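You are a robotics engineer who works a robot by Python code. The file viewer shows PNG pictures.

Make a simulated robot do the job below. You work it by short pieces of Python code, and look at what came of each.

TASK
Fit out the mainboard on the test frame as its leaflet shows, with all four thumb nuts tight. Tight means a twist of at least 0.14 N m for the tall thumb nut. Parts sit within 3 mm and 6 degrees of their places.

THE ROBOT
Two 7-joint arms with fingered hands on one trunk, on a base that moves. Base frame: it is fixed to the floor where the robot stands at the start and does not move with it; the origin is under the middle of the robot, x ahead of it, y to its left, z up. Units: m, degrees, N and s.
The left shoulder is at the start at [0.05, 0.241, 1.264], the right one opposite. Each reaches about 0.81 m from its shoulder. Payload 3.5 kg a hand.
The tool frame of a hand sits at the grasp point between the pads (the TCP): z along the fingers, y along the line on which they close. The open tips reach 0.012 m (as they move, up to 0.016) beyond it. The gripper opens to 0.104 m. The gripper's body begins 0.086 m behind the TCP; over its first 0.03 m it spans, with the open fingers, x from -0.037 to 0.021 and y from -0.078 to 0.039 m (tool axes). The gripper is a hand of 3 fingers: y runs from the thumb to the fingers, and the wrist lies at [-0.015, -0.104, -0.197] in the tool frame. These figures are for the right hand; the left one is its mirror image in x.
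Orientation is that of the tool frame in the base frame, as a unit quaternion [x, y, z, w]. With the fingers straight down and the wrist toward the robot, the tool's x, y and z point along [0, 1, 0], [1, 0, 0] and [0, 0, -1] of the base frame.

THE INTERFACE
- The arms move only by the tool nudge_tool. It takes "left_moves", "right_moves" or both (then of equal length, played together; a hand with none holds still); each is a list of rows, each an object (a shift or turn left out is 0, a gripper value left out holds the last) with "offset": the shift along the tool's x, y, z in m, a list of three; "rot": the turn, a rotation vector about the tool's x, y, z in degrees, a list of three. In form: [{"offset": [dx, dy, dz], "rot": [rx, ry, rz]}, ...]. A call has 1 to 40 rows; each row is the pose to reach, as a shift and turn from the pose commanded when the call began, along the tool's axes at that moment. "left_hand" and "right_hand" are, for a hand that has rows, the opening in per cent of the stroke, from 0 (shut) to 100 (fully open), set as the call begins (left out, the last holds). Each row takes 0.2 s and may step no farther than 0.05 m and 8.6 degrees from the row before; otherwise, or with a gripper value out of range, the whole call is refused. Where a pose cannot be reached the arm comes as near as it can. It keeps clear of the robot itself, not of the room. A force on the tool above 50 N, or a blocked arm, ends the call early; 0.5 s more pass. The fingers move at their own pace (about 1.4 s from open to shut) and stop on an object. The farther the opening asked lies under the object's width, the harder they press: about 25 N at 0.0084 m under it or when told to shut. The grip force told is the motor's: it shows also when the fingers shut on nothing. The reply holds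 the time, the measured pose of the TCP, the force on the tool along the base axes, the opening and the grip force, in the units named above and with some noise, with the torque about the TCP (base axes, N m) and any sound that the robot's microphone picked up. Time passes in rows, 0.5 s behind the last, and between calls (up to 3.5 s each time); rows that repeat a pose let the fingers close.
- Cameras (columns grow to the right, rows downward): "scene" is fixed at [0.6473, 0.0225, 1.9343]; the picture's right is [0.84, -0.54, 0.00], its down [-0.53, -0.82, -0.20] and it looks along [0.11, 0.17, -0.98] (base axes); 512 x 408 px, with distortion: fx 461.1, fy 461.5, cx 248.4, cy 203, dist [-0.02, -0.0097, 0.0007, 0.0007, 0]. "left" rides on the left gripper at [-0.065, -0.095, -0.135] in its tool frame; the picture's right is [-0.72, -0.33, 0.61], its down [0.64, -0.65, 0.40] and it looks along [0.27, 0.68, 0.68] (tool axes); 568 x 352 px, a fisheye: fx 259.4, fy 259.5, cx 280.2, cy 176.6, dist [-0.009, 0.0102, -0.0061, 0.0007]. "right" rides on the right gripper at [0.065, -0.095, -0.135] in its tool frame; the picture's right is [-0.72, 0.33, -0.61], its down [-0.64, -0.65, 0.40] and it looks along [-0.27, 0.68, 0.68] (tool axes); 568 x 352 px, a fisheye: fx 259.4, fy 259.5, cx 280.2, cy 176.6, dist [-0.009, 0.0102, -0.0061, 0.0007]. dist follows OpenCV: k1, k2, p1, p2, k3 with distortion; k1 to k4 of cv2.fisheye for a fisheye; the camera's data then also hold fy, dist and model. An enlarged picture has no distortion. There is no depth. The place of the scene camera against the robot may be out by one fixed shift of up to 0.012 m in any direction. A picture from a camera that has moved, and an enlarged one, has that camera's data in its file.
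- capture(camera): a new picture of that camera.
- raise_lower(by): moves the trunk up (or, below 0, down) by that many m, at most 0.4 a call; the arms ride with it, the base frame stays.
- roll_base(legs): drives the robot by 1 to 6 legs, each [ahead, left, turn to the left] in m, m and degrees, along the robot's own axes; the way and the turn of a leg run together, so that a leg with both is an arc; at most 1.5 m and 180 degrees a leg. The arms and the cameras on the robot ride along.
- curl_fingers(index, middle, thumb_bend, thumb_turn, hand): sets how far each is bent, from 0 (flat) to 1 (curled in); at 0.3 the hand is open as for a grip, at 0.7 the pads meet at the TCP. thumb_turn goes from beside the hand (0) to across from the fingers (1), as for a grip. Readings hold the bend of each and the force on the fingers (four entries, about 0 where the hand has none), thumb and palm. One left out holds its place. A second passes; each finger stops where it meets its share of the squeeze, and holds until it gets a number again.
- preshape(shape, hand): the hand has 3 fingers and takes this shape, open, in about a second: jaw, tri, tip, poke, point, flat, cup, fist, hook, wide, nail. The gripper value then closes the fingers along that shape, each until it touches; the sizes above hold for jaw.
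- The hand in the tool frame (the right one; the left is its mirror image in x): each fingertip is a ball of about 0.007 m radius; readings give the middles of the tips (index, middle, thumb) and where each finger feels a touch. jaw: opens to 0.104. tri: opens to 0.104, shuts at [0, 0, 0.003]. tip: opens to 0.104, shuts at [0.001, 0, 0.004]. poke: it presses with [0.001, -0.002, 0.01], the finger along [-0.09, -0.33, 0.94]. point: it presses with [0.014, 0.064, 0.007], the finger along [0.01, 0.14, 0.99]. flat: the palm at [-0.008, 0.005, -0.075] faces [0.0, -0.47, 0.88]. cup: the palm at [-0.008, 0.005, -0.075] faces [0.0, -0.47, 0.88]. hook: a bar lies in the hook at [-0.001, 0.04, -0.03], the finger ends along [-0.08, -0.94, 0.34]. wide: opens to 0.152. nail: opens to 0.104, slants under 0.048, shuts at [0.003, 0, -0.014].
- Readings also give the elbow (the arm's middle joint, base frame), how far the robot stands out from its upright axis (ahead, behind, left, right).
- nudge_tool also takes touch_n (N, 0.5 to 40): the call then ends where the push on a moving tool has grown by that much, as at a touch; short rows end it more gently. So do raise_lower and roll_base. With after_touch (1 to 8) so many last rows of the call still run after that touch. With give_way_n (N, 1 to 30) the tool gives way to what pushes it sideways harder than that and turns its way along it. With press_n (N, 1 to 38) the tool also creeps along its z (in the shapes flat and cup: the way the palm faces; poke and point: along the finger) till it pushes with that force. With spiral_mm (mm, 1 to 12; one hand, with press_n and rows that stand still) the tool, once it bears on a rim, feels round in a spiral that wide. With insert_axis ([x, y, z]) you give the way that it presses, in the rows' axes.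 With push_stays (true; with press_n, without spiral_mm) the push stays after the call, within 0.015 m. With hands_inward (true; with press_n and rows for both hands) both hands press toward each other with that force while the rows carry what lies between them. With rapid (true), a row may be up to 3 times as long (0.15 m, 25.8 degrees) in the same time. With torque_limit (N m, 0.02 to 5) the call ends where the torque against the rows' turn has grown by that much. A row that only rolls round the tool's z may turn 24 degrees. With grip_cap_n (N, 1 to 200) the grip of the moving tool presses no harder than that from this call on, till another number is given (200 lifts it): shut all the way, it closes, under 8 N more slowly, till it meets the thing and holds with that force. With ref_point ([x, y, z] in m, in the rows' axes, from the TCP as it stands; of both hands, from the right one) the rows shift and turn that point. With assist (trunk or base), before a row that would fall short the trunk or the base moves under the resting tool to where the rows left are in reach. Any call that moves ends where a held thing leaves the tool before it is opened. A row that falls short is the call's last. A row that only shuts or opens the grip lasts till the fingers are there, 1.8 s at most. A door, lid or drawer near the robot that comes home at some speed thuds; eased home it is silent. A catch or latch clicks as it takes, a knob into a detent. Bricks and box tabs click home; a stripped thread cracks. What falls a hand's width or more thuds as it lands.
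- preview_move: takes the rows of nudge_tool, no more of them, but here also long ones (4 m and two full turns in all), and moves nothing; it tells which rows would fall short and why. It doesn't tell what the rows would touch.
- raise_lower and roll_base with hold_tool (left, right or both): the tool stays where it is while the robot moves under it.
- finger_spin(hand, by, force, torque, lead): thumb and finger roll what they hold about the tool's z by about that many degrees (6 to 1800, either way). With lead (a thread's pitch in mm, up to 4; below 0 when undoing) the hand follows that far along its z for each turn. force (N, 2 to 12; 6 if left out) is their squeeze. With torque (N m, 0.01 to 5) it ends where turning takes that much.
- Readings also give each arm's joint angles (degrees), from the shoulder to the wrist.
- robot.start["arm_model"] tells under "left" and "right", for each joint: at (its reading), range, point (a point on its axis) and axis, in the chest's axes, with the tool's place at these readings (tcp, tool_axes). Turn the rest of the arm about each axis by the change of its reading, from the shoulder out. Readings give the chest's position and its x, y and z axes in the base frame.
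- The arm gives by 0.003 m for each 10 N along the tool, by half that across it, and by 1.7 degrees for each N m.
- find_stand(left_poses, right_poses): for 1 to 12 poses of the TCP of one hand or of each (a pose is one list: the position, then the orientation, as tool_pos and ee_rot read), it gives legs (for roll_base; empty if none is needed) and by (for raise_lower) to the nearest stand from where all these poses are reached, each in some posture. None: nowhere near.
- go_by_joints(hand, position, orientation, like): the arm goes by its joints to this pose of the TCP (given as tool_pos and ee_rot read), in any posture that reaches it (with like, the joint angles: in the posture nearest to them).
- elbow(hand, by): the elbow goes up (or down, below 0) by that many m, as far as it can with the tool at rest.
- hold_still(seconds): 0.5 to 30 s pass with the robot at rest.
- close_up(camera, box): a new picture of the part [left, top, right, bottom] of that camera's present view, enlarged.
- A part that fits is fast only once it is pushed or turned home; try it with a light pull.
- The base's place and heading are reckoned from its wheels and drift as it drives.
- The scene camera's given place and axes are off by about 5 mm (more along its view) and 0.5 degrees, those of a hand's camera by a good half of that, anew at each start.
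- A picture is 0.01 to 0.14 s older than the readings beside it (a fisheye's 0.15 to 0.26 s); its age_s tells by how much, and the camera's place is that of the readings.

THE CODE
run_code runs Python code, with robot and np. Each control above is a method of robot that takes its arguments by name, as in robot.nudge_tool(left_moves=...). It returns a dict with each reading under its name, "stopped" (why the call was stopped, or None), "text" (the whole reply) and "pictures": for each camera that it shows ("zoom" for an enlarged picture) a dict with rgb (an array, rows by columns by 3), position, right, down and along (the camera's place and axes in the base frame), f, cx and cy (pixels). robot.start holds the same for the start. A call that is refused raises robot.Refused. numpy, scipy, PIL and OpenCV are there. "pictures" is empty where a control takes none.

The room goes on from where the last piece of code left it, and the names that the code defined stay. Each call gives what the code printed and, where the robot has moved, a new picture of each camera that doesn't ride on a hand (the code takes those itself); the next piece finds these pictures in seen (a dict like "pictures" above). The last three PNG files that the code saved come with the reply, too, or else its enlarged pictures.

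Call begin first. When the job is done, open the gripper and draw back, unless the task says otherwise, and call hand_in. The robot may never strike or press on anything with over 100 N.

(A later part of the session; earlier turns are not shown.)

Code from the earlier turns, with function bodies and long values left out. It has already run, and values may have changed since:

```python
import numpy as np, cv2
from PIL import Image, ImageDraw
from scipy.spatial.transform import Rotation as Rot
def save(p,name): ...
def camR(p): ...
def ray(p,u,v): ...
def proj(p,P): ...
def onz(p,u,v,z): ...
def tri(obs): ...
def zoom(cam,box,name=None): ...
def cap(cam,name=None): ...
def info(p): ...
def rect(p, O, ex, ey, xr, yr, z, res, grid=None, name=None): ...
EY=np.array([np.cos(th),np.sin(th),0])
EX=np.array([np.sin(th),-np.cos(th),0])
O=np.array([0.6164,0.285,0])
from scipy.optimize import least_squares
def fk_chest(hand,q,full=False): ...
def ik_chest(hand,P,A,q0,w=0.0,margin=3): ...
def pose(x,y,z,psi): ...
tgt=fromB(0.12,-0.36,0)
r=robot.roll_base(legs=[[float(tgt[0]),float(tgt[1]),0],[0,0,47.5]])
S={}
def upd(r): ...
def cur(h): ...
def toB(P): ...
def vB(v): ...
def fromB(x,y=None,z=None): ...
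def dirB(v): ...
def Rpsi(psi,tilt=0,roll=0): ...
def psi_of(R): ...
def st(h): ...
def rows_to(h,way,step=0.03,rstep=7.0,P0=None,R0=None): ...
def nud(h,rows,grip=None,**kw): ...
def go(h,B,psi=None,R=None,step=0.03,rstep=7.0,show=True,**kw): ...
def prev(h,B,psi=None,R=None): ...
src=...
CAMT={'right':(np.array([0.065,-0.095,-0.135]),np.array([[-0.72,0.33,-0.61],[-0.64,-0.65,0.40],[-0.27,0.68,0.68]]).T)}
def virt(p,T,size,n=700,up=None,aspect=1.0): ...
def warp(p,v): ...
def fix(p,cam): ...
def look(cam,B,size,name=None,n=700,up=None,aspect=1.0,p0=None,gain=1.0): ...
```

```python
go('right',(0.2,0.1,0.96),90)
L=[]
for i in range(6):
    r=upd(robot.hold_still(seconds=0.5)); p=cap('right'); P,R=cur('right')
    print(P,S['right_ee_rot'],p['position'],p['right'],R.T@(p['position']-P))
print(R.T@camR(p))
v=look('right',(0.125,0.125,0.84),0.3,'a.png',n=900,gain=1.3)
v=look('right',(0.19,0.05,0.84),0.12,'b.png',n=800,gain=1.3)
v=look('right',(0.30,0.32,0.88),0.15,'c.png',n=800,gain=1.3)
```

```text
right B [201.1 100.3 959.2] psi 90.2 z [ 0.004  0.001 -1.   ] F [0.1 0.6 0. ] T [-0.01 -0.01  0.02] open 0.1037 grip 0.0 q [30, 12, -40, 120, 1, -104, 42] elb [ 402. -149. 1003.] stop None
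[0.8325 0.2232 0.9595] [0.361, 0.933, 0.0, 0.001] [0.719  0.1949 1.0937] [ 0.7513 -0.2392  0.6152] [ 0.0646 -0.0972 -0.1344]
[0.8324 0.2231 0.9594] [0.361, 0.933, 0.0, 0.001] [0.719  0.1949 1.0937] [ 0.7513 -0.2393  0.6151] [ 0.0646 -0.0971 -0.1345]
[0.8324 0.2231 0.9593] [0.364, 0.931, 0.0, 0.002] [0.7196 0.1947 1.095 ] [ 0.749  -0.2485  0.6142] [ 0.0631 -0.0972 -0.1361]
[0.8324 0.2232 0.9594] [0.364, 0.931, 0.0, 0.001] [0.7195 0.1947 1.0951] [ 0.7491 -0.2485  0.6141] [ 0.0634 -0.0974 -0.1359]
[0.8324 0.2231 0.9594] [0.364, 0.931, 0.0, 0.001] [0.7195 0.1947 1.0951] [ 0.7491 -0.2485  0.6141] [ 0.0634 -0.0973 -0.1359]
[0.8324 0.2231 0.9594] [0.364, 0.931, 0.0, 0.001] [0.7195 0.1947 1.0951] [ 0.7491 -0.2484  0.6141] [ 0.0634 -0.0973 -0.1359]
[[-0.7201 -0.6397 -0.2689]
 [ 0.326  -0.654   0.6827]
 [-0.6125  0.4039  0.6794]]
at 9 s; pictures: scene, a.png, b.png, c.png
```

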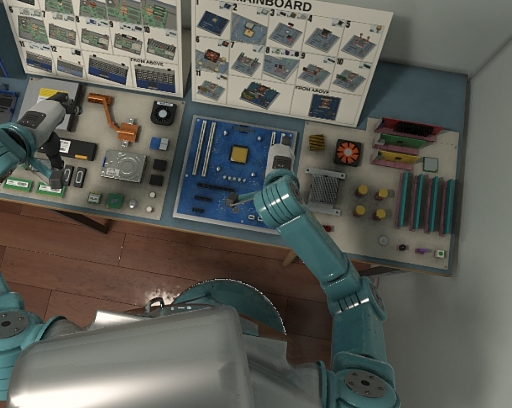

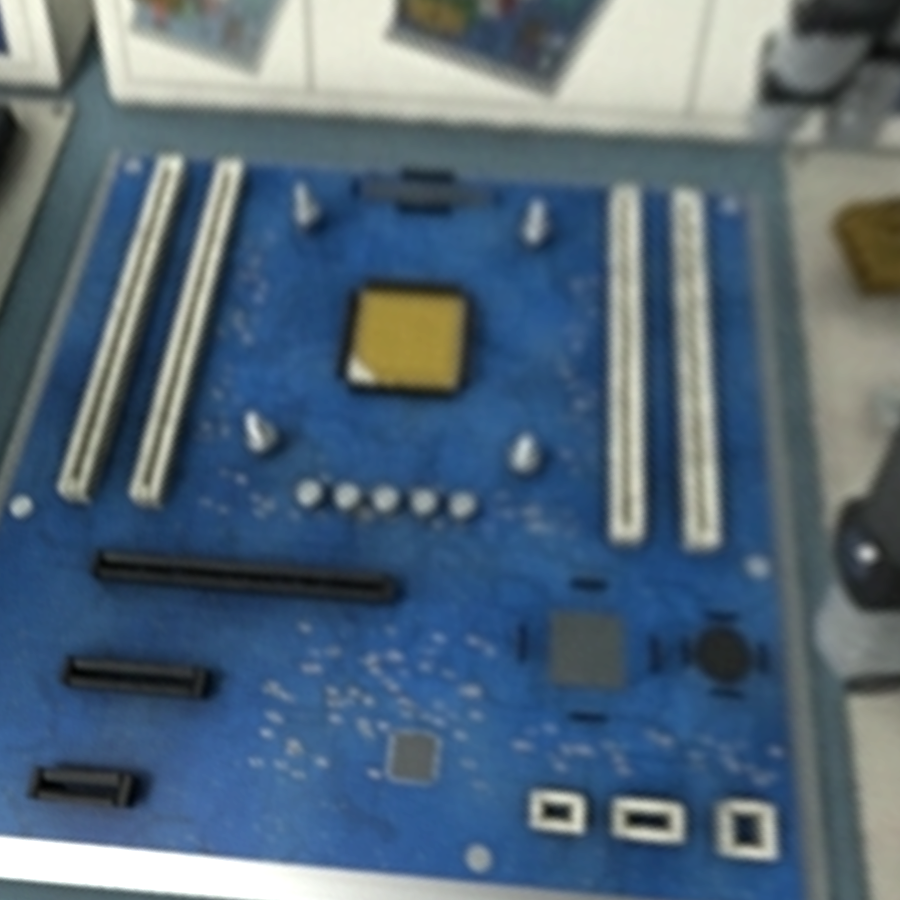

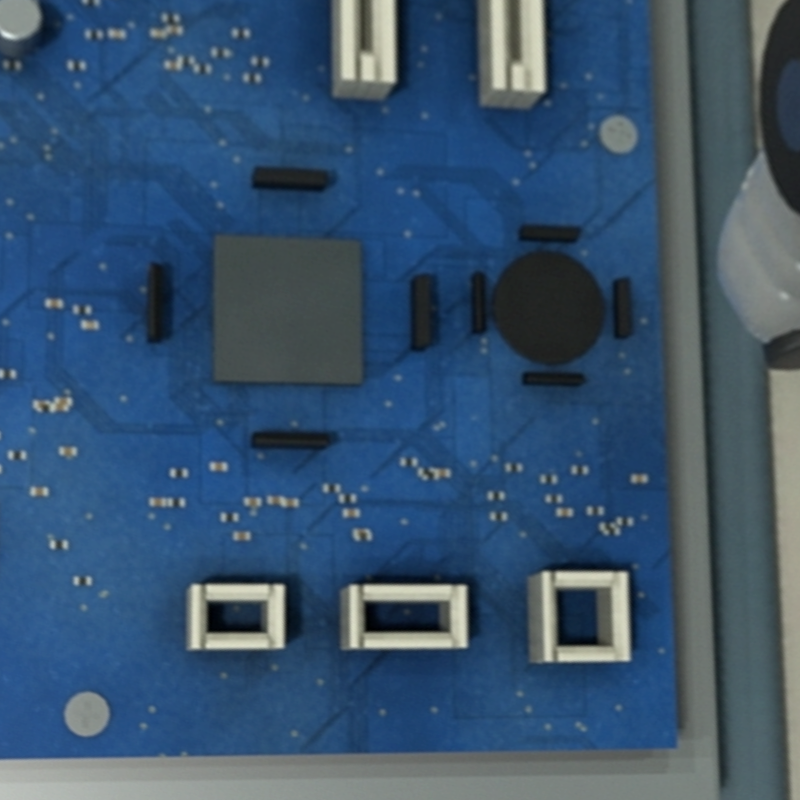

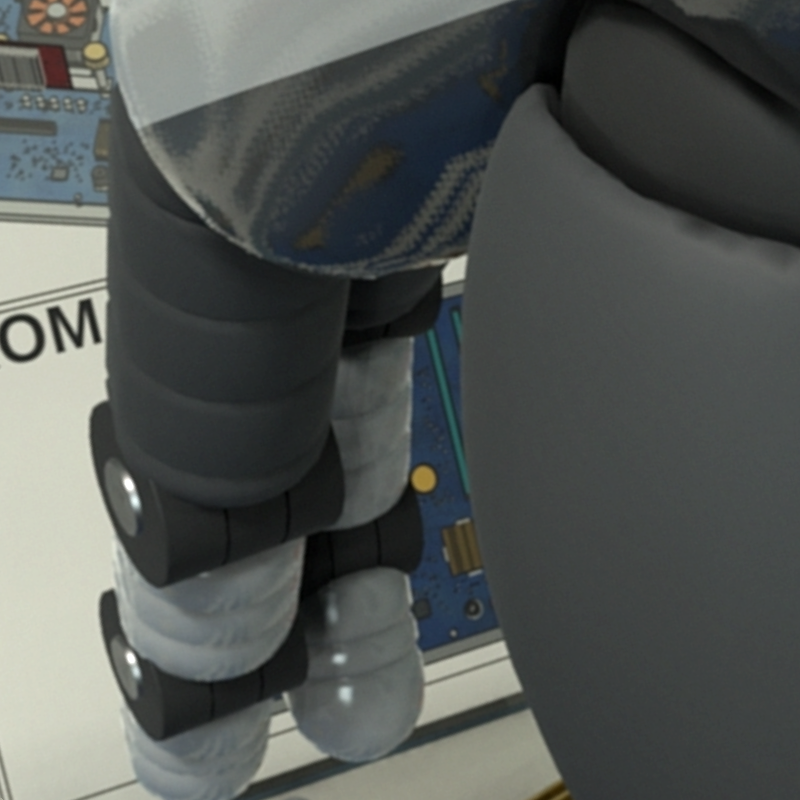

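```python
def fk(h):
    T,A=fk_chest(h,S[h+'_joint angles']); C=np.array(S['chest axes']).T; c=np.array(S['chest position'])
    return C@T+c,C@A
def log(h='right'):
    p=cap(h); P,R=cur(h); T,A=fk(h)
    Rt=camR(p)@RC0.T
    print(S['time'],(toB(P)*1000).round(1),'fk',(toB(T)*1000).round(1),'cam->',(toB(p['position']-Rt@CAMT['right'][0])*1000).round(1),'rot',np.degrees(Rot.from_matrix(Rpsi(90).T@R).as_rotvec()).round(2),np.degrees(Rot.from_matrix(Rpsi(90).T@Rt).as_rotvec()).round(2),S[h+'_joint angles'],S['chest position'])
U,_,Vt=np.linalg.svd(np.array([[-0.7201,-0.6397,-0.2689],[0.326,-0.654,0.6827],[-0.6125,0.4039,0.6794]])); RC0=U@Vt
for i in range(3):
    upd(robot.hold_still(seconds=1)); log()
for d in ([0.01,0,0],[-0.01,0,0],[0,0.01,0],[0,-0.01,0],[0,0,-0.01],[0,0,0.01]):
    nud('right',[{'offset':d}]); log()
    upd(robot.hold_still(seconds=1)); log()
```

```text
9.9 [201.1 100.3 959.4] fk [202.5  99.3 958.3] cam-> [202.6  97.9 960.3] rot [-0.04 -0.11  0.21] [-0.04 -0.11  0.21] [30.2, 11.3, -40.0, 119.5, 0.4, -103.9, 42.3] [0.4931, -0.0349, 1.2644]
10.9 [201.1 100.3 959.4] fk [202.5  99.3 958.3] cam-> [202.6  97.9 960.3] rot [-0.04 -0.11  0.21] [-0.04 -0.11  0.21] [30.2, 11.3, -40.0, 119.5, 0.4, -103.9, 42.3] [0.4931, -0.0349, 1.2644]
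11.9 [201.1 100.3 959.4] fk [202.5  99.3 958.3] cam-> [202.6  97.9 960.3] rot [-0.04 -0.11  0.21] [-0.05 -0.1   0.21] [30.2, 11.3, -40.0, 119.5, 0.4, -103.9, 42.3] [0.4931, -0.0349, 1.2644]
12.4 [192.8 100.7 958.7] fk [193.7 100.2 958.4] cam-> [192.9  99.5 960.4] rot [-0.08 -0.21  0.21] [-0.09 -0.23  0.14] [31.6, 10.9, -41.9, 118.3, 0.5, -104.1, 44.1] [0.4929, -0.0348, 1.2646]
13.4 [193.  100.7 958.8] fk [193.5 100.4 958.5] cam-> [193.   99.5 960.6] rot [-0.04 -0.11  0.21] [-0.1  -0.16  0.12] [31.6, 10.9, -41.9, 118.3, 0.5, -104.0, 44.1] [0.493, -0.0349, 1.2646]
14.1 [203.  101.8 959.3] fk [203.3 101.3 960.4] cam-> [203.1 101.1 961.8] rot [-0.04 -0.11  0.21] [-0.14 -0.16  0.24] [31.6, 13.0, -41.3, 119.2, 2.2, -103.5, 44.4] [0.4919, -0.0345, 1.2666]
15.1 [203.  101.6 959.6] fk [203.3 101.  960.8] cam-> [203.  100.9 962.1] rot [-0.04 -0.11  0.21] [-0.13 -0.17  0.26] [31.6, 13.0, -41.3, 119.3, 2.2, -103.6, 44.3] [0.4919, -0.0344, 1.2666]
15.6 [202.5 110.1 959.7] fk [202.3 111.  960.6] cam-> [202.3 110.4 960.6] rot [ 0.02 -0.26  0.21] [-0.06 -0.17  0.06] [32.7, 12.5, -40.9, 117.1, 2.7, -102.6, 43.8] [0.4921, -0.0343, 1.2666]
16.6 [202.6 109.9 959.7] fk [202.  110.2 960.5] cam-> [202.3 110.2 960.6] rot [-0.08 -0.21  0.21] [-0.14 -0.15  0.06] [32.6, 12.5, -40.9, 117.2, 2.7, -102.6, 43.8] [0.4919, -0.0344, 1.2666]
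17.3 [202.2 101.1 960.3] fk [201.9 100.6 961.2] cam-> [203.3  99.3 961. ] rot [-0.08 -0.21  0.21] [-0.2  -0.26  0.22] [31.6, 12.7, -41.4, 119.3, 1.9, -103.8, 44.3] [0.492, -0.0344, 1.2666]
18.3 [202.6 101.1 960.3] fk [202.3 101.3 961.6] cam-> [203.6  99.3 961.1] rot [-0.08 -0.21  0.21] [-0.16 -0.26  0.21] [31.7, 12.7, -41.3, 119.2, 2.0, -103.8, 44.2] [0.492, -0.0344, 1.2666]
18.8 [202.2  99.1 968.7] fk [203.   99.9 970.1] cam-> [203.3  99.5 970.4] rot [-0.04 -0.11  0.21] [-0.12 -0.15  0.08] [32.5, 12.4, -40.9, 120.1, 2.5, -105.6, 43.9] [0.4919, -0.0344, 1.2666]
19.8 [202.3  99.1 968.4] fk [202.3  99.9 970.4] cam-> [203.4  99.4 970. ] rot [-0.04 -0.11  0.21] [-0.08 -0.18  0.1 ] [32.5, 12.3, -40.9, 120.1, 2.5, -105.6, 43.9] [0.492, -0.0344, 1.2666]
20.4 [201.9 100.5 958.6] fk [202.2 100.  960.3] cam-> [203.8  99.5 960.9] rot [-0.08 -0.21  0.21] [-0.01 -0.24  0.2 ] [31.4, 12.7, -41.3, 119.3, 1.9, -103.7, 44.2] [0.492, -0.0345, 1.2666]
21.4 [201.7 100.3 958.7] fk [202.7 100.2 960.5] cam-> [203.7  99.5 961. ] rot [-0.08 -0.21  0.21] [-0.02 -0.22  0.19] [31.4, 12.8, -41.3, 119.4, 1.9, -103.7, 44.2] [0.492, -0.0344, 1.2666]
at 21 s; pictures: scene
```

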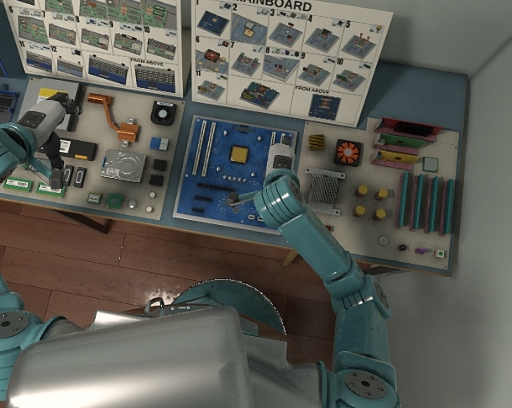

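```python
src=r'''
import time,pickle,copy
def MB(): return np.array([EX,EY,[0,0,1.]])   # odom vector -> B vector
HE={'right':np.zeros(6),'left':np.zeros(6),'scene':np.zeros(6)}
def setpose(p,R,t):
    p['position']=np.array(t); p['right'],p['down'],p['along']=R[:,0].copy(),R[:,1].copy(),R[:,2].copy(); return p
def picB(p,cam):
    q=dict(p); R=MB()@camR(p); t=toB(p['position']); q['R_rep']=R; q['t_rep']=t; q['cam']=cam
    he=HE[cam]; return setpose(q,R@Rot.from_rotvec(he[3:]).as_matrix(),t+R@he[:3])
def virt(p,T,size,n=700,up=None,aspect=1.0):
    o=np.array(p['position']); a=np.array(T)-o; D=np.linalg.norm(a); a/=D
    if up is None: up=np.array([0,0,1.]) if abs(a[2])<0.9 else np.array([0,1.,0])
    r=np.cross(a,up); r/=np.linalg.norm(r); d=np.cross(a,r)
    w=n; h=int(n*aspect)
    return dict(position=o,right=r,down=d,along=a,f=n*D/size,cx=(w-1)/2,cy=(h-1)/2,w=w,h=h)
class View:
    def __init__(s,cam):
        s.cam=cam; s.raw=picB(cap(cam),cam); s.tiles=[]; s.S=copy.deepcopy(S); s.R=camR(s.raw); s.t=s.raw['position']
        if cam!='scene':
            P,R=cur(cam); s.toolP=toB(P); s.toolR=MB()@R
    def setpose(s,R,t):
        s.R=R; s.t=np.array(t)
        for p in [s.raw]+s.tiles: setpose(p,R,t)
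    def tile(s,T,size):
        p=s.raw; T=np.array(T,float); H,W=p['rgb'].shape[:2]
        D=np.linalg.norm(T-s.t); c=proj(p,T); hs=max(size/2/D*p['f'],p['rgb'].shape[1]/12.5)
        if not(0<c[0]<W and 0<c[1]<H): return None
        box=[max(0,c[0]-hs),max(0,c[1]-hs),min(W,c[0]+hs),min(H,c[1]+hs)]
        try: z=setpose(dict(zoom(s.cam,box)),s.R,s.t)
        except robot.Refused as e: print('refused',e); return None
        z['T']=T; s.tiles.append(z); return z
    def sample(s,P,useraw=True):
        out=np.zeros(P.shape[:-1]+(3,),np.uint8); best=np.full(P.shape[:-1],-1e9); okany=np.zeros(P.shape[:-1],bool)
        d=P-s.t; front=(d@s.R[:,2])>0.01; cs=(d@s.R[:,2])/np.linalg.norm(d,axis=-1)
        for p in ([s.raw] if useraw else [])+s.tiles:
            uv=proj(p,P).astype(np.float32); H,W=p['rgb'].shape[:2]
            e=np.minimum(np.minimum(uv[...,0],W-1-uv[...,0]),np.minimum(uv[...,1],H-1-uv[...,1]))
            ok=(e>1.5)&(front|(p is s.raw))
            sc=np.where(ok,(0 if p is s.raw else p['f']*(1+1e-4*e)),-2e9); m=sc>best
            if not m.any(): continue
            im=cv2.remap(np.ascontiguousarray(p['rgb']),uv[...,0],uv[...,1],cv2.INTER_CUBIC)
            out[m]=im[m]; best[m]=sc[m]
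            if p is not s.raw: okany|=ok
        return out,okany
    def look(s,T,size,name=None,n=800,up=None,aspect=1.0,gain=1.25,grab=True):
        v=virt(s.raw,T,size,n,up,aspect); D=np.linalg.norm(np.array(T)-s.t)
        if grab:
            k=max(1,int(np.ceil(size/(0.40*D)))); k=min(k,3); ky=max(1,min(3,int(np.ceil(size*aspect/(0.40*D)))))
            for i in range(k):
                for j in range(ky):
                    s.tile(np.array(T)+v['right']*size*((i+.5)/k-.5)+v['down']*size*aspect*((j+.5)/ky-.5),max(size/k,size*aspect/ky)*1.4)
        U,V=np.meshgrid(np.arange(v['w']),np.arange(v['h']))
        P=s.t+((U-v['cx'])/v['f'])[...,None]*v['right']+((V-v['cy'])/v['f'])[...,None]*v['down']+v['along']
        im,ok=s.sample(P); v['rgb']=np.clip(im*float(gain),0,255).astype(np.uint8)
        if name: save(v,name)
        return v
    def rect(s,O3,ex,ey,xr,yr,res,useraw=True):
        xs=np.arange(xr[0],xr[1]-1e-9,res); ys=np.arange(yr[1],yr[0]+1e-9,-res); X,Y=np.meshgrid(xs,ys)
        return s.sample(np.array(O3)+X[...,None]*np.array(ex,float)+Y[...,None]*np.array(ey,float),useraw)
    def top(s,xr,yr,z,res,name=None,grid=None,gain=1.25):
        im,ok=s.rect([0,0,z],[1,0,0],[0,1,0],xr,yr,res); im=np.clip(im*float(gain),0,255).astype(np.uint8)
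        if grid: im=gridon(im,xr,yr,res,grid)
        if name: save(im,name)
        return im
def gridon(im,xr,yr,res,grid):
    I=Image.fromarray(im); d=ImageDraw.Draw(I,'RGBA')
    for g in np.arange(np.ceil(xr[0]/grid-1e-6),xr[1]/grid)*grid:
        c=(g-xr[0])/res; d.line([c,0,c,im.shape[0]],fill=(255,255,0,60)); d.text((c+2,2),'%g'%round(g*1000,1),fill=(255,255,0,255))
    for g in np.arange(np.ceil(yr[0]/grid-1e-6),yr[1]/grid)*grid:
        c=(yr[1]-g)/res; d.line([0,c,im.shape[1],c],fill=(255,255,0,60)); d.text((2,c+1),'%g'%round(g*1000,1),fill=(255,255,0,255))
    return np.array(I)
'''
open('lib6.py','w').write(src); exec(src)
BT=[(x,y,0.84) for x in (0.045,0.125,0.205) for y in (0.045,0.125,0.205)]
LT=[(0.05,0.32,0.89),(0.15,0.32,0.89),(0.30,0.32,0.89),(0.1,0.35,0.98),(0.2,0.35,0.98)]
t0=time.time()
V=View('right')
for T in BT+LT: V.tile(T,0.11)
print(time.time()-t0,[(round(z['f']),z['rgb'].shape) for z in V.tiles])
V.top((-0.02,0.27),(-0.02,0.27),0.84,0.00025,'a.png',0.05)
CAL=[V]
```

```text
14.176689386367798 [(488, (568, 568, 3)), (822, (568, 568, 3)), (1052, (568, 568, 3)), (654, (568, 568, 3)), (1083, (568, 568, 3)), (1375, (568, 568, 3)), (846, (568, 568, 3)), (1285, (568, 568, 3)), (1545, (568, 568, 3)), (1085, (568, 568, 3)), (1409, (568, 568, 3)), (1487, (568, 568, 3)), (1335, (568, 568, 3)), (1219, (568, 568, 3))]
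at 21 s; pictures: a.png
```

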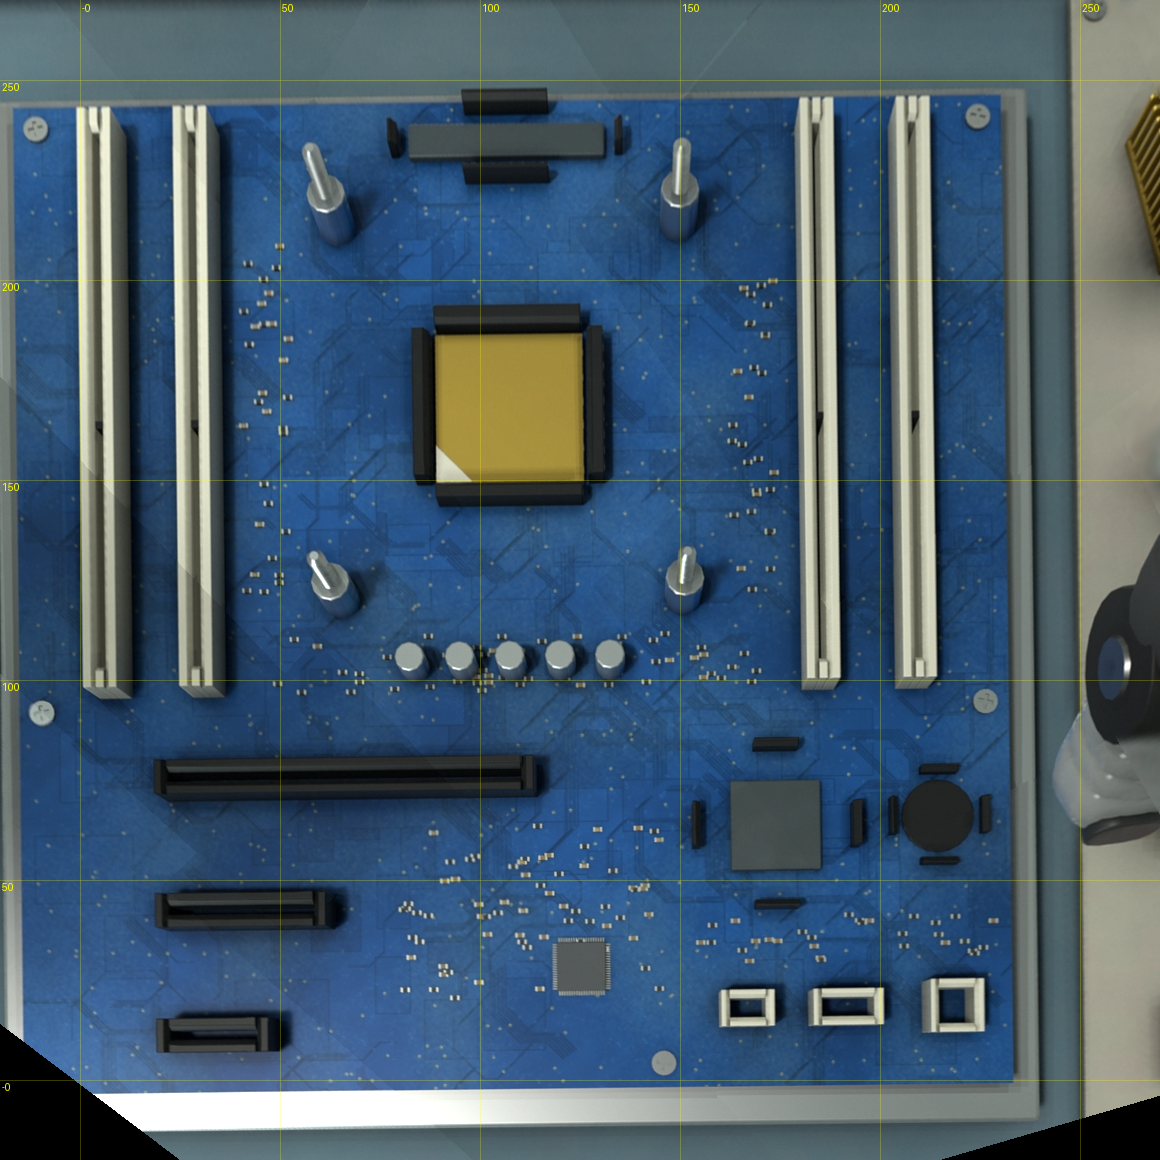

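```python
BT=[(x,y,0.84) for x,y in [(0.05,0.06),(0.11,0.045),(0.19,0.05),(0.05,0.16),(0.16,0.15),(0.11,0.21)]]
LT=[(0.05,0.32,0.89),(0.15,0.32,0.89),(0.30,0.32,0.89)]
def grabcal(cam='right',TT=None):
    V=View(cam)
    for T in (BT+LT if TT is None else TT):
        d=np.array(T)-V.t
        if d@V.R[:,2]/np.linalg.norm(d)>0.5: V.tile(T,0.10)
    return V
for B,a in [((0.16,0.14,0.93),(90,0,0)),((0.12,0.18,0.95),(130,0,0)),((0.07,0.2,0.97),(165,10,0)),((0.18,0.16,0.99),(95,28,0))]:
    go('right',B,R=Rpsi(*a)); upd(robot.hold_still(seconds=0.6)); CAL.append(grabcal())
save(CAL[-2].raw,'a.png'); save(CAL[-1].raw,'b.png')
```

```text
right B [160.2 140.3 930.6] psi 90.2 z [ 0.    -0.006 -1.   ] F [-0.8 -0.2  0.1] T [-0.03  0.    0.02] open 0.1037 grip 0.0 q [39, 10, -49, 103, 5, -95, 51] elb [ 394. -109. 1028.] stop None
right B [116.9 178.5 948.7] psi 130.3 z [-0.003 -0.003 -1.   ] F [ 0.2 -0.4  0.1] T [-0.01 -0.01  0.04] open 0.1037 grip 0.1 q [51, 12, -50, 90, 35, -75, 13] elb [ 400.  -65. 1069.] stop None
right B [ 70.6 199.1 971.7] psi 165.2 z [ 0.165 -0.039 -0.986] F [0.6 0.7 0.2] T [-0.01  0.04  0.02] open 0.1037 grip 0.1 q [70, -3, -54, 54, 61, -77, -31] elb [ 321.  -16. 1151.] stop None
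right B [179.2 161.1 992.2] psi 95.1 z [ 0.045 -0.468 -0.883] F [ 0.3 -0.7  0.1] T [0.01 0.01 0.01] open 0.1037 grip 0.1 q [72, 13, -62, 76, 55, -99, 48] elb [ 404.  -15. 1157.] stop None
at 31 s; pictures: scene, a.png, b.png
```

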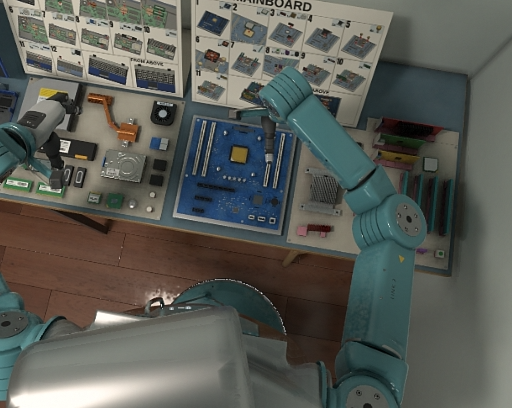

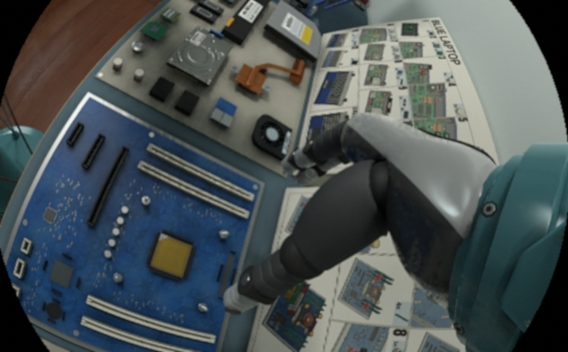

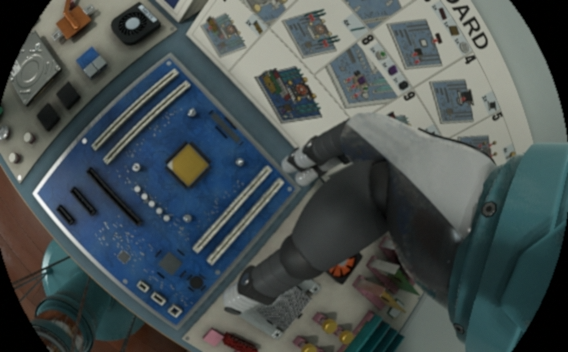

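```python
for B,a in [((0.19,0.10,0.97),(90,0,22)),((0.15,0.08,0.97),(90,5,-20)),((0.19,0.08,0.95),(50,0,0)),((0.2,0.06,0.96),(10,10,0))]:
    r=robot.preview_move(right_moves=rows_to('right',[(fromB(B),Rpsi(*a))]))
    if 'every row' not in r['text']: print(B,a,r['text']); continue
    go('right',B,R=Rpsi(*a)); upd(robot.hold_still(seconds=0.6)); CAL.append(grabcal())
save(CAL[-2].raw,'a.png'); save(CAL[-1].raw,'b.png')
```

```text
right B [190.6  99.9 968.5] psi 89.8 z [-0.371  0.008 -0.928] F [ 0.4 -0.6 -0.1] T [-0.02 -0.02  0.  ] open 0.1037 grip 0.1 q [45, 38, -58, 124, 27, -76, 78] elb [ 523. -118. 1081.] stop None
right B [150.3  80.1 971.7] psi 90.2 z [ 0.343 -0.083 -0.936] F [-0.5  0.2  0. ] T [-0.02 -0.03 -0.04] open 0.1038 grip 0.1 q [69, 8, -82, 104, 31, -115, 74] elb [ 376.  -21. 1137.] stop None
right B [188.8  81.3 949. ] psi 49.8 z [ 0.006  0.    -1.   ] F [0.  0.6 0.3] T [ 0.02 -0.02 -0.01] open 0.1038 grip 0.0 q [74, 16, -91, 108, 40, -115, 127] elb [ 414.  -16. 1154.] stop None
right B [200.7  59.5 960.4] psi 9.7 z [-0.174 -0.029 -0.984] F [-0.7 -0.6 -0.8] T [-0.02 -0.01  0.04] open 0.1038 grip 0.2 q [82, 16, -92, 102, 70, -114, 167] elb [ 410.   -4. 1192.] stop None
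at 40 s; pictures: scene, a.png, b.png
```

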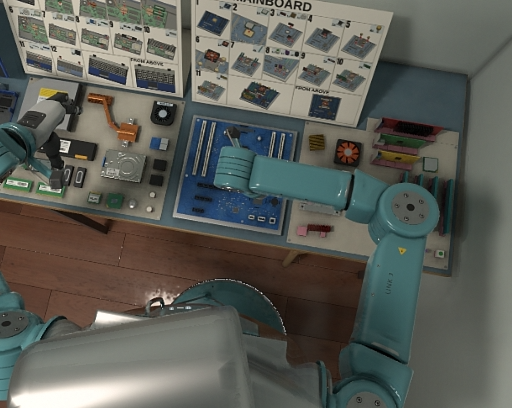

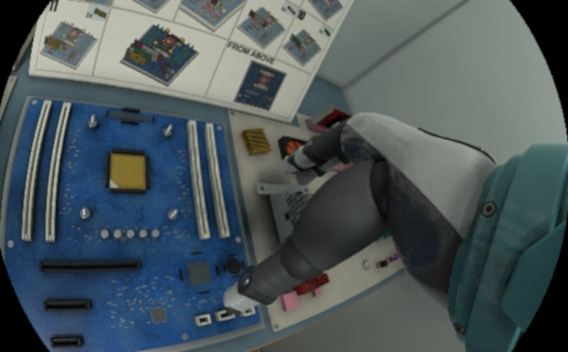

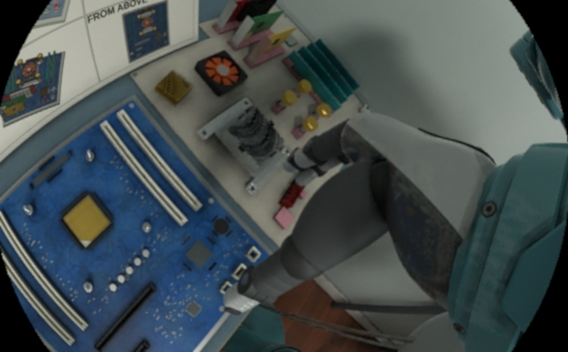

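```python
src=r'''
def gray(im):
    g=im.astype(np.float32)@np.array([0.45,0.4,0.15],np.float32)
    g=np.log(g+12)
    return cv2.GaussianBlur(g,(0,0),1.2)-cv2.GaussianBlur(g,(0,0),8)
def subpix(m):
    _,mx,_,(x,y)=cv2.minMaxLoc(m)
    if x in(0,m.shape[1]-1) or y in(0,m.shape[0]-1): return None
    dx=(m[y,x-1]-m[y,x+1])/(2*(m[y,x-1]-2*m[y,x]+m[y,x+1])); dy=(m[y-1,x]-m[y+1,x])/(2*(m[y-1,x]-2*m[y,x]+m[y+1,x]))
    return x+dx,y+dy,mx
def matchpts(gref,pts,g,ok,hw,sw,thr=0.6,off=(0,0)):
    out=[]; H,W=g.shape
    for i,(x,y) in enumerate(pts):
        X,Y=x+off[0],y+off[1]
        if X-hw-sw<0 or Y-hw-sw<0 or X+hw+sw>=W or Y+hw+sw>=H: continue
        if not(ok[Y-hw,X-hw] and ok[Y+hw,X+hw] and ok[Y-hw,X+hw] and ok[Y+hw,X-hw]): continue
        m=cv2.matchTemplate(g[Y-hw-sw:Y+hw+sw+1,X-hw-sw:X+hw+sw+1],gref[y-hw:y+hw+1,x-hw:x+hw+1],cv2.TM_CCOEFF_NORMED)
        s=subpix(m)
        if s and s[2]>thr: out.append((i,X+s[0]-sw,Y+s[1]-sw,s[2]))
    return np.array(out).reshape(-1,4)
'''
open('lib7.py','w').write(src); exec(src)
XR=(-0.03,0.25); YR=(-0.015,0.26); RES=0.0002
ims=[V.rect([0,0,0.84],[1,0,0],[0,1,0],XR,YR,RES,False) for V in CAL]
ref,okr=ims[0]; gr=gray(ref)
hsv=cv2.cvtColor(cv2.GaussianBlur(ref,(0,0),1),cv2.COLOR_RGB2HSV)
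blue=((hsv[...,0]>95)&(hsv[...,0]<120)&(hsv[...,1]>120)&(hsv[...,2]>55)).astype(np.uint8)
nb=cv2.morphologyEx(1-blue,cv2.MORPH_OPEN,np.ones((11,11),np.uint8))
mask=(cv2.dilate(nb,np.ones((49,49),np.uint8))==0)&okr
pts=cv2.goodFeaturesToTrack(gr,500,0.002,18,mask=mask.astype(np.uint8),blockSize=9)[:,0].astype(int); print(len(pts))
OBS=[]
for k,(im,ok) in enumerate(ims):
    m=matchpts(gr,pts,gray(im),ok,18,35,0.7)
    Hm,inl=cv2.findHomography(pts[m[:,0].astype(int)].astype(float),m[:,1:3],cv2.RANSAC,1.5)
    m=m[inl[:,0]>0]; d=m[:,1:3]-pts[m[:,0].astype(int)]
    print(k,len(inl),len(m),d.mean(0)*0.2,d.std(0)*0.2)
    P=np.c_[XR[0]+m[:,1]*RES,YR[1]-m[:,2]*RES,np.full(len(m),0.84)]
    D=(P-CAL[k].t)@CAL[k].R; D/=np.linalg.norm(D,axis=1)[:,None]
    OBS.append((m[:,0].astype(int),D))
I=ref.copy()
for x,y in pts: cv2.circle(I,(int(x),int(y)),5,(255,0,0),1)
save(cv2.resize(I,None,fx=0.6,fy=0.6,interpolation=cv2.INTER_AREA),'a.png')
```

```text
500
0 500 500 [-0.0002 -0.0002] [0.0032 0.0036]
1 454 452 [0.2538 1.0146] [0.2803 0.2256]
2 452 452 [-2.64    1.2824] [0.1559 0.086 ]
3 446 436 [-2.6486  5.1235] [0.359  0.3063]
4 454 431 [-1.8064  2.0926] [0.6293 0.6659]
5 446 446 [-2.0485  0.6072] [0.1383 0.0931]
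6 452 451 [-0.1586 -0.0174] [0.2419 0.2298]
7 428 427 [2.4328 2.2277] [0.3405 0.3938]
8 452 430 [2.9353 2.9157] [0.1641 0.1184]
at 40 s; pictures: a.png
```

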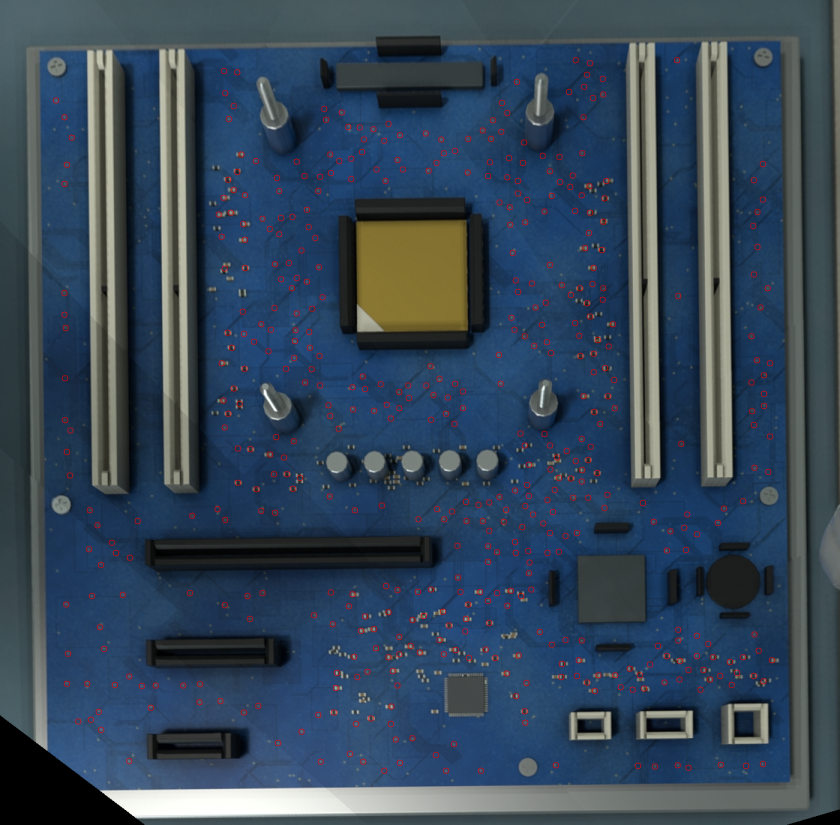

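```python
TC=CAMT['right'][0]
def ba(CAL,OBS,npts,TC,RC,plane_tilt=False):
    n=len(CAL)
    def unpack(x): return x[:6],x[6],x[7:].reshape(n,6)
    def poses(x):
        he,z0,dv=unpack(x); out=[]
        for V,d in zip(CAL,dv):
            R0,t0=V.raw['R_rep'],V.raw['t_rep']
            Rn=Rot.from_rotvec(d[3:]).as_matrix()@R0; tn=t0+d[:3]   # true nominal mount pose
            out.append((Rn@Rot.from_rotvec(he[3:]).as_matrix(),tn+Rn@he[:3],Rn,tn))
        return out
    def f(x,det=False):
        he,z0,dv=unpack(x); X=np.zeros((n,npts,2)); W=np.zeros((n,npts)); pr=[]
        for k,((R,t,Rn,tn),(idx,D)) in enumerate(zip(poses(x),OBS)):
            d=D@R.T; P=t+d*((z0-t[2])/d[:,2])[:,None]; X[k,idx]=P[:,:2]; W[k,idx]=1
            Rt=Rn@RC.T; pr.append((tn-Rt@TC-CAL[k].toolP))
        M=(X*W[...,None]).sum(0)/np.maximum(W.sum(0),1)[:,None]
        e=((X-M)[W>0]).ravel()
        if det: return e,M,np.array(pr)
        return np.r_[e/0.00015,dv[:,:3].ravel()/0.0007,dv[:,3:].ravel()/0.002,np.ravel(pr)/0.0007,he[:3]/0.003,he[3:]/0.006]
    x0=np.zeros(7+6*n); x0[6]=0.84
    s=least_squares(f,x0,x_scale=0.001,loss='soft_l1',f_scale=2)
    return s.x,f(s.x,True),poses(s.x),np.sqrt(np.diag(np.linalg.inv(s.jac.T@s.jac)))
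x,(e,M,pr),PS,sd=ba(CAL,OBS,len(pts),TC,RC0)
print('rms mm',e.std()*1000,'he',x[:3]*1000,np.degrees(x[3:6]),'z0',x[6],'sd',sd[:7]*1000)
print('cam rep err mm / deg'); dv=x[7:].reshape(-1,6); print(np.c_[dv[:,:3]*1000,np.degrees(dv[:,3:])].round(2))
print('true tcp - reading'); print((pr*1000).round(2))
```

```text
rms mm 0.05291721695507813 he [-2.2538  3.7021  1.4   ] [0.1801 0.0539 0.0401] z0 0.844265591519856 sd [0.6647 0.4286 1.0164 1.4585 1.0366 1.7971 0.8612]
cam rep err mm / deg
[[-1.5   0.53 -1.11  0.04  0.05  0.05]
 [-0.76  0.26  1.02 -0.03  0.04 -0.1 ]
 [ 0.23 -0.77  0.08 -0.07 -0.02  0.06]
 [ 0.23 -0.3  -0.43  0.09  0.07  0.13]
 [ 0.96 -0.31 -0.53  0.03  0.08 -0.06]
 [ 0.48  1.3  -1.16 -0.02 -0.01  0.16]
 [-0.08  0.65 -0.69  0.07 -0.05 -0.04]
 [-0.93  0.77  1.01  0.09  0.09 -0.02]
 [-1.   -0.25 -1.11 -0.02  0.09 -0.01]]
true tcp - reading
[[ 0.27 -0.13  1.19]
 [ 0.33 -0.01  0.68]
 [ 0.37  0.16  1.79]
 [-0.26 -1.55  0.66]
 [ 0.95 -0.79 -1.07]
 [ 0.49 -0.1  -0.86]
 [ 0.49  1.1  -0.64]
 [-0.03 -0.09  0.76]
 [-0.82 -0.44  0.83]]
at 40 s; pictures: none, as the robot has not moved
```

```python
HE['right']=x[:6].copy(); ZB=float(x[6])
for V,(R,t,Rn,tn) in zip(CAL,PS): V.setpose(R,t)
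def ortho(Vs,xr,yr,z,res):
    A=[]
    for V in Vs:
        im,ok=V.rect([0,0,z],[1,0,0],[0,1,0],xr,yr,res,False); a=im.astype(np.float32); a[~ok]=np.nan; A.append(a)
    return np.nan_to_num(np.nanmedian(np.array(A),0)).astype(np.uint8)
import warnings; warnings.filterwarnings('ignore')
med=ortho(CAL,XR,YR,ZB,RES)
save(gridon(np.clip(med*1.3,0,255).astype(np.uint8),XR,YR,RES,0.05),'a.png')
# edges of the blue board from view 0
im,ok=CAL[0].rect([0,0,ZB],[1,0,0],[0,1,0],XR,YR,RES,False)
b=cv2.GaussianBlur(med[...,2].astype(np.float32)-med[...,0],(0,0),1.5)
def edge(prof):
    g=np.abs(np.gradient(prof)); i=np.argmax(g[1:-1])+1; return i+(g[i-1]-g[i+1])/(2*(g[i-1]-2*g[i]+g[i+1]))
xs=np.arange(250,1250,50); fy=[YR[1]-(1270+edge(b[1270:1340,u-10:u+10].mean(1)))*RES for u in xs]; print('front',np.polyfit(XR[0]+xs*RES,fy,1))
ys=np.arange(150,1250,50); rx=[XR[0]+(1280+edge(b[v-10:v+10,1280:1340].mean(0)))*RES for v in ys]; print('right',np.polyfit(YR[1]-ys*RES,rx,1))
ys=np.arange(850,1200,30); lx=[XR[0]+(60+edge(b[v-10:v+10,60:120].mean(0)))*RES for v in ys]; print('left',np.polyfit(YR[1]-ys*RES,lx,1))
```

```text
front [ 0.0129 -0.004 ]
right [-0.0138  0.2289]
left [-0.0171 -0.0095]
at 40 s; pictures: a.png
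```

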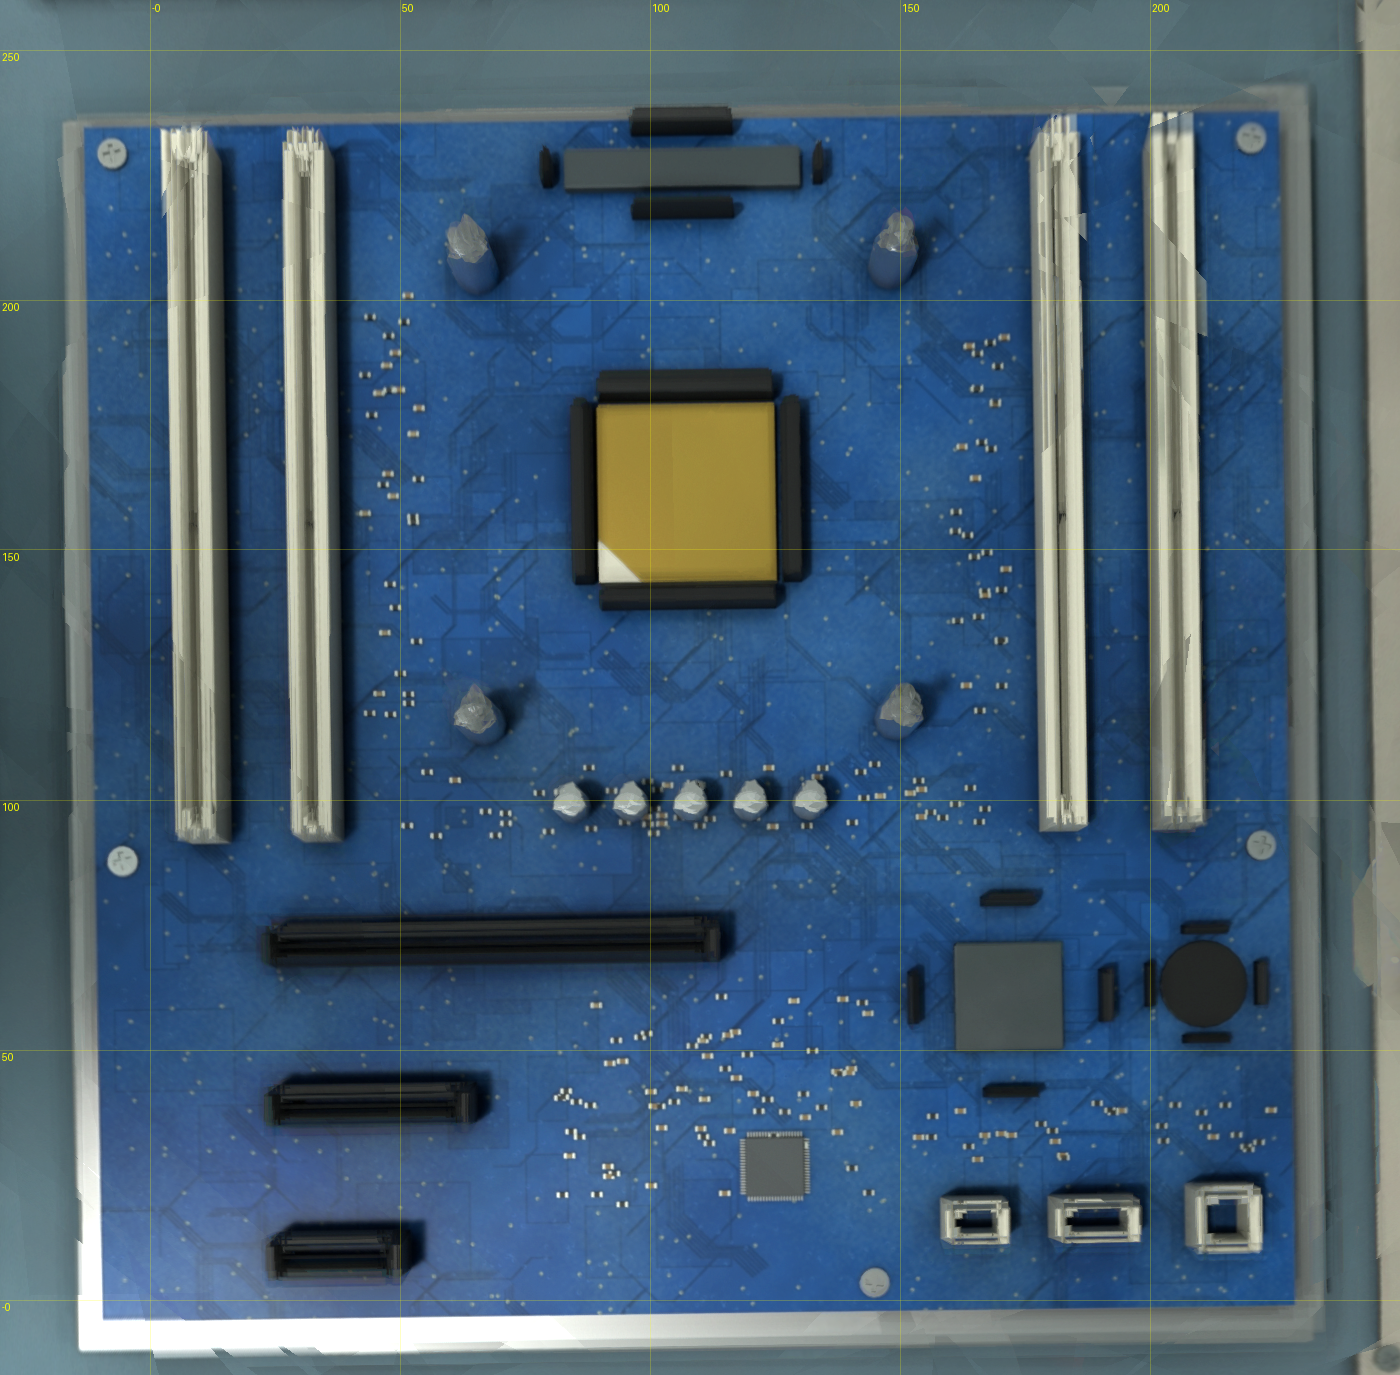

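```python
MT=[(0.30,0.22,0.835),(0.375,0.21,0.84),(0.325,0.11,0.85),(0.31,0.01,0.84),(0.43,0.10,0.85),(0.5,0.25,0.86),(0.58,0.22,0.835),(0.56,0.14,0.85),(0.56,0.06,0.85),(0.5,0.01,0.835),(0.6,0.0,0.84)]
def trygo(h,B,a,**kw):
    r=robot.preview_move(**{h+'_moves':rows_to(h,[(fromB(B),Rpsi(*a))])})
    if 'every row' not in r['text']: print(B,a,r['text']); return False
    go(h,B,R=Rpsi(*a),**kw); upd(robot.hold_still(seconds=0.6)); return True
for B,a in [((0.30,0.08,0.96),(30,5,0)),((0.36,0.12,1.02),(60,20,0)),((0.28,0.14,1.08),(80,25,0))]:
    if trygo('right',B,a): CAL.append(grabcal('right',BT+LT+MT))
save(CAL[-3].raw,'a.png'); save(CAL[-2].raw,'b.png'); save(CAL[-1].raw,'c.png')
```

```text
right B [301.6  79.4 961.8] psi 30.4 z [-0.077 -0.043 -0.996] F [ 0.5 -0.7 -0.6] T [0.04 0.01 0.01] open 0.1038 grip 0.0 q [92, 33, -107, 116, 62, -101, 146] elb [ 499.  -23. 1247.] stop None
right B [ 360.4  120.9 1019.4] psi 60.1 z [-0.173 -0.296 -0.939] F [-0.  -0.4  0.6] T [ 0.01 -0.02  0.  ] open 0.1038 grip 0.0 q [99, 51, -100, 109, 73, -82, 91] elb [ 577.  -81. 1275.] stop None
right B [ 278.8  139.6 1083.1] psi 79.6 z [-0.077 -0.422 -0.903] F [ 0.1  0.8 -0.4] T [ 0.    0.   -0.02] open 0.1038 grip 0.0 q [105, 37, -96, 96, 87, -86, 70] elb [ 518.  -36. 1304.] stop None
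at 45 s; pictures: scene, a.png, b.png, c.png
```

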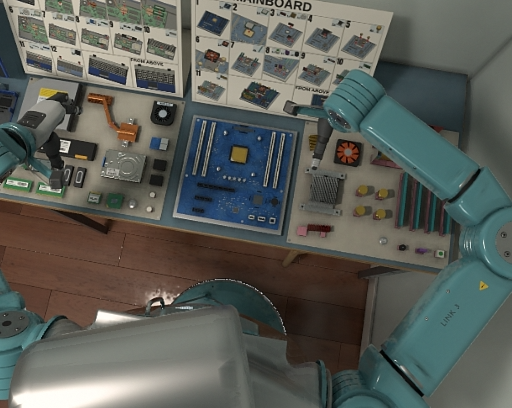

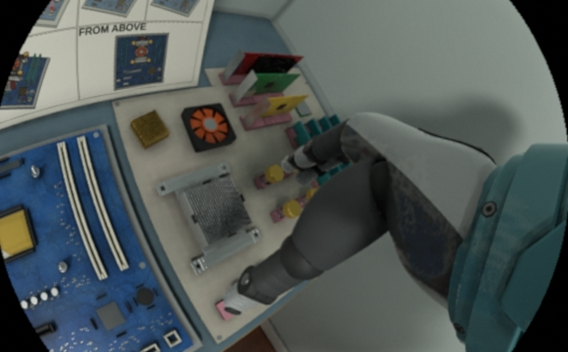

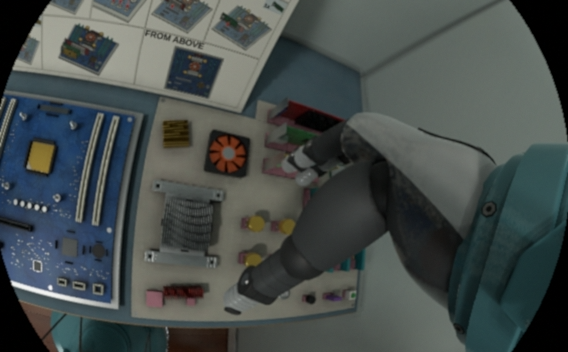

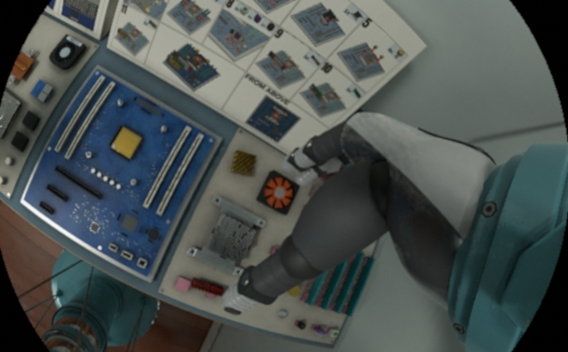

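```python
go('right',(0.15,0.1,1.0),90)
r=upd(robot.elbow(hand='right',by=-0.2)); st('right')
for B,a in [((0.10,0.05,0.93),(90,0,0)),((0.0,0.10,0.95),(120,0,0))]:
    if trygo('right',B,a): CAL.append(grabcal('right',BT+LT))
save(CAL[-2].raw,'a.png'); save(CAL[-1].raw,'b.png')
```

```text
right B [149.9 101.  997.8] psi 90.3 z [ 0.     0.004 -1.   ] F [ 1.   0.7 -0.3] T [-0.02  0.01 -0.01] open 0.1038 grip 0.0 q [97, 20, -106, 115, 48, -82, 104] elb [ 436.   -1. 1269.] stop None
right B [150.1 101.  998.1] psi 90.3 z [-0.002 -0.001 -1.   ] F [-0.4  0.4 -0.2] T [0.01 0.01 0.  ] open 0.1038 grip 0.0 q [53, 15, -60, 115, 17, -108, 65] elb [ 413.  -65. 1074.] stop None
right B [102.7  49.2 927.6] psi 90.3 z [ 0.001  0.003 -1.   ] F [-0.1 -1.8  0. ] T [0.02 0.01 0.03] open 0.1038 grip 0.1 q [45, 9, -71, 112, 6, -105, 73] elb [ 381.  -95. 1039.] stop None
right B [ -0.6  98.7 951.1] psi 119.6 z [ 0.     0.003 -1.   ] F [-0.3  0.5 -0.1] T [ 0.01 -0.04  0.  ] open 0.1038 grip 0.0 q [56, -1, -70, 91, 22, -82, 48] elb [ 327.  -55. 1084.] stop None
at 52 s; pictures: scene, a.png, b.png
```

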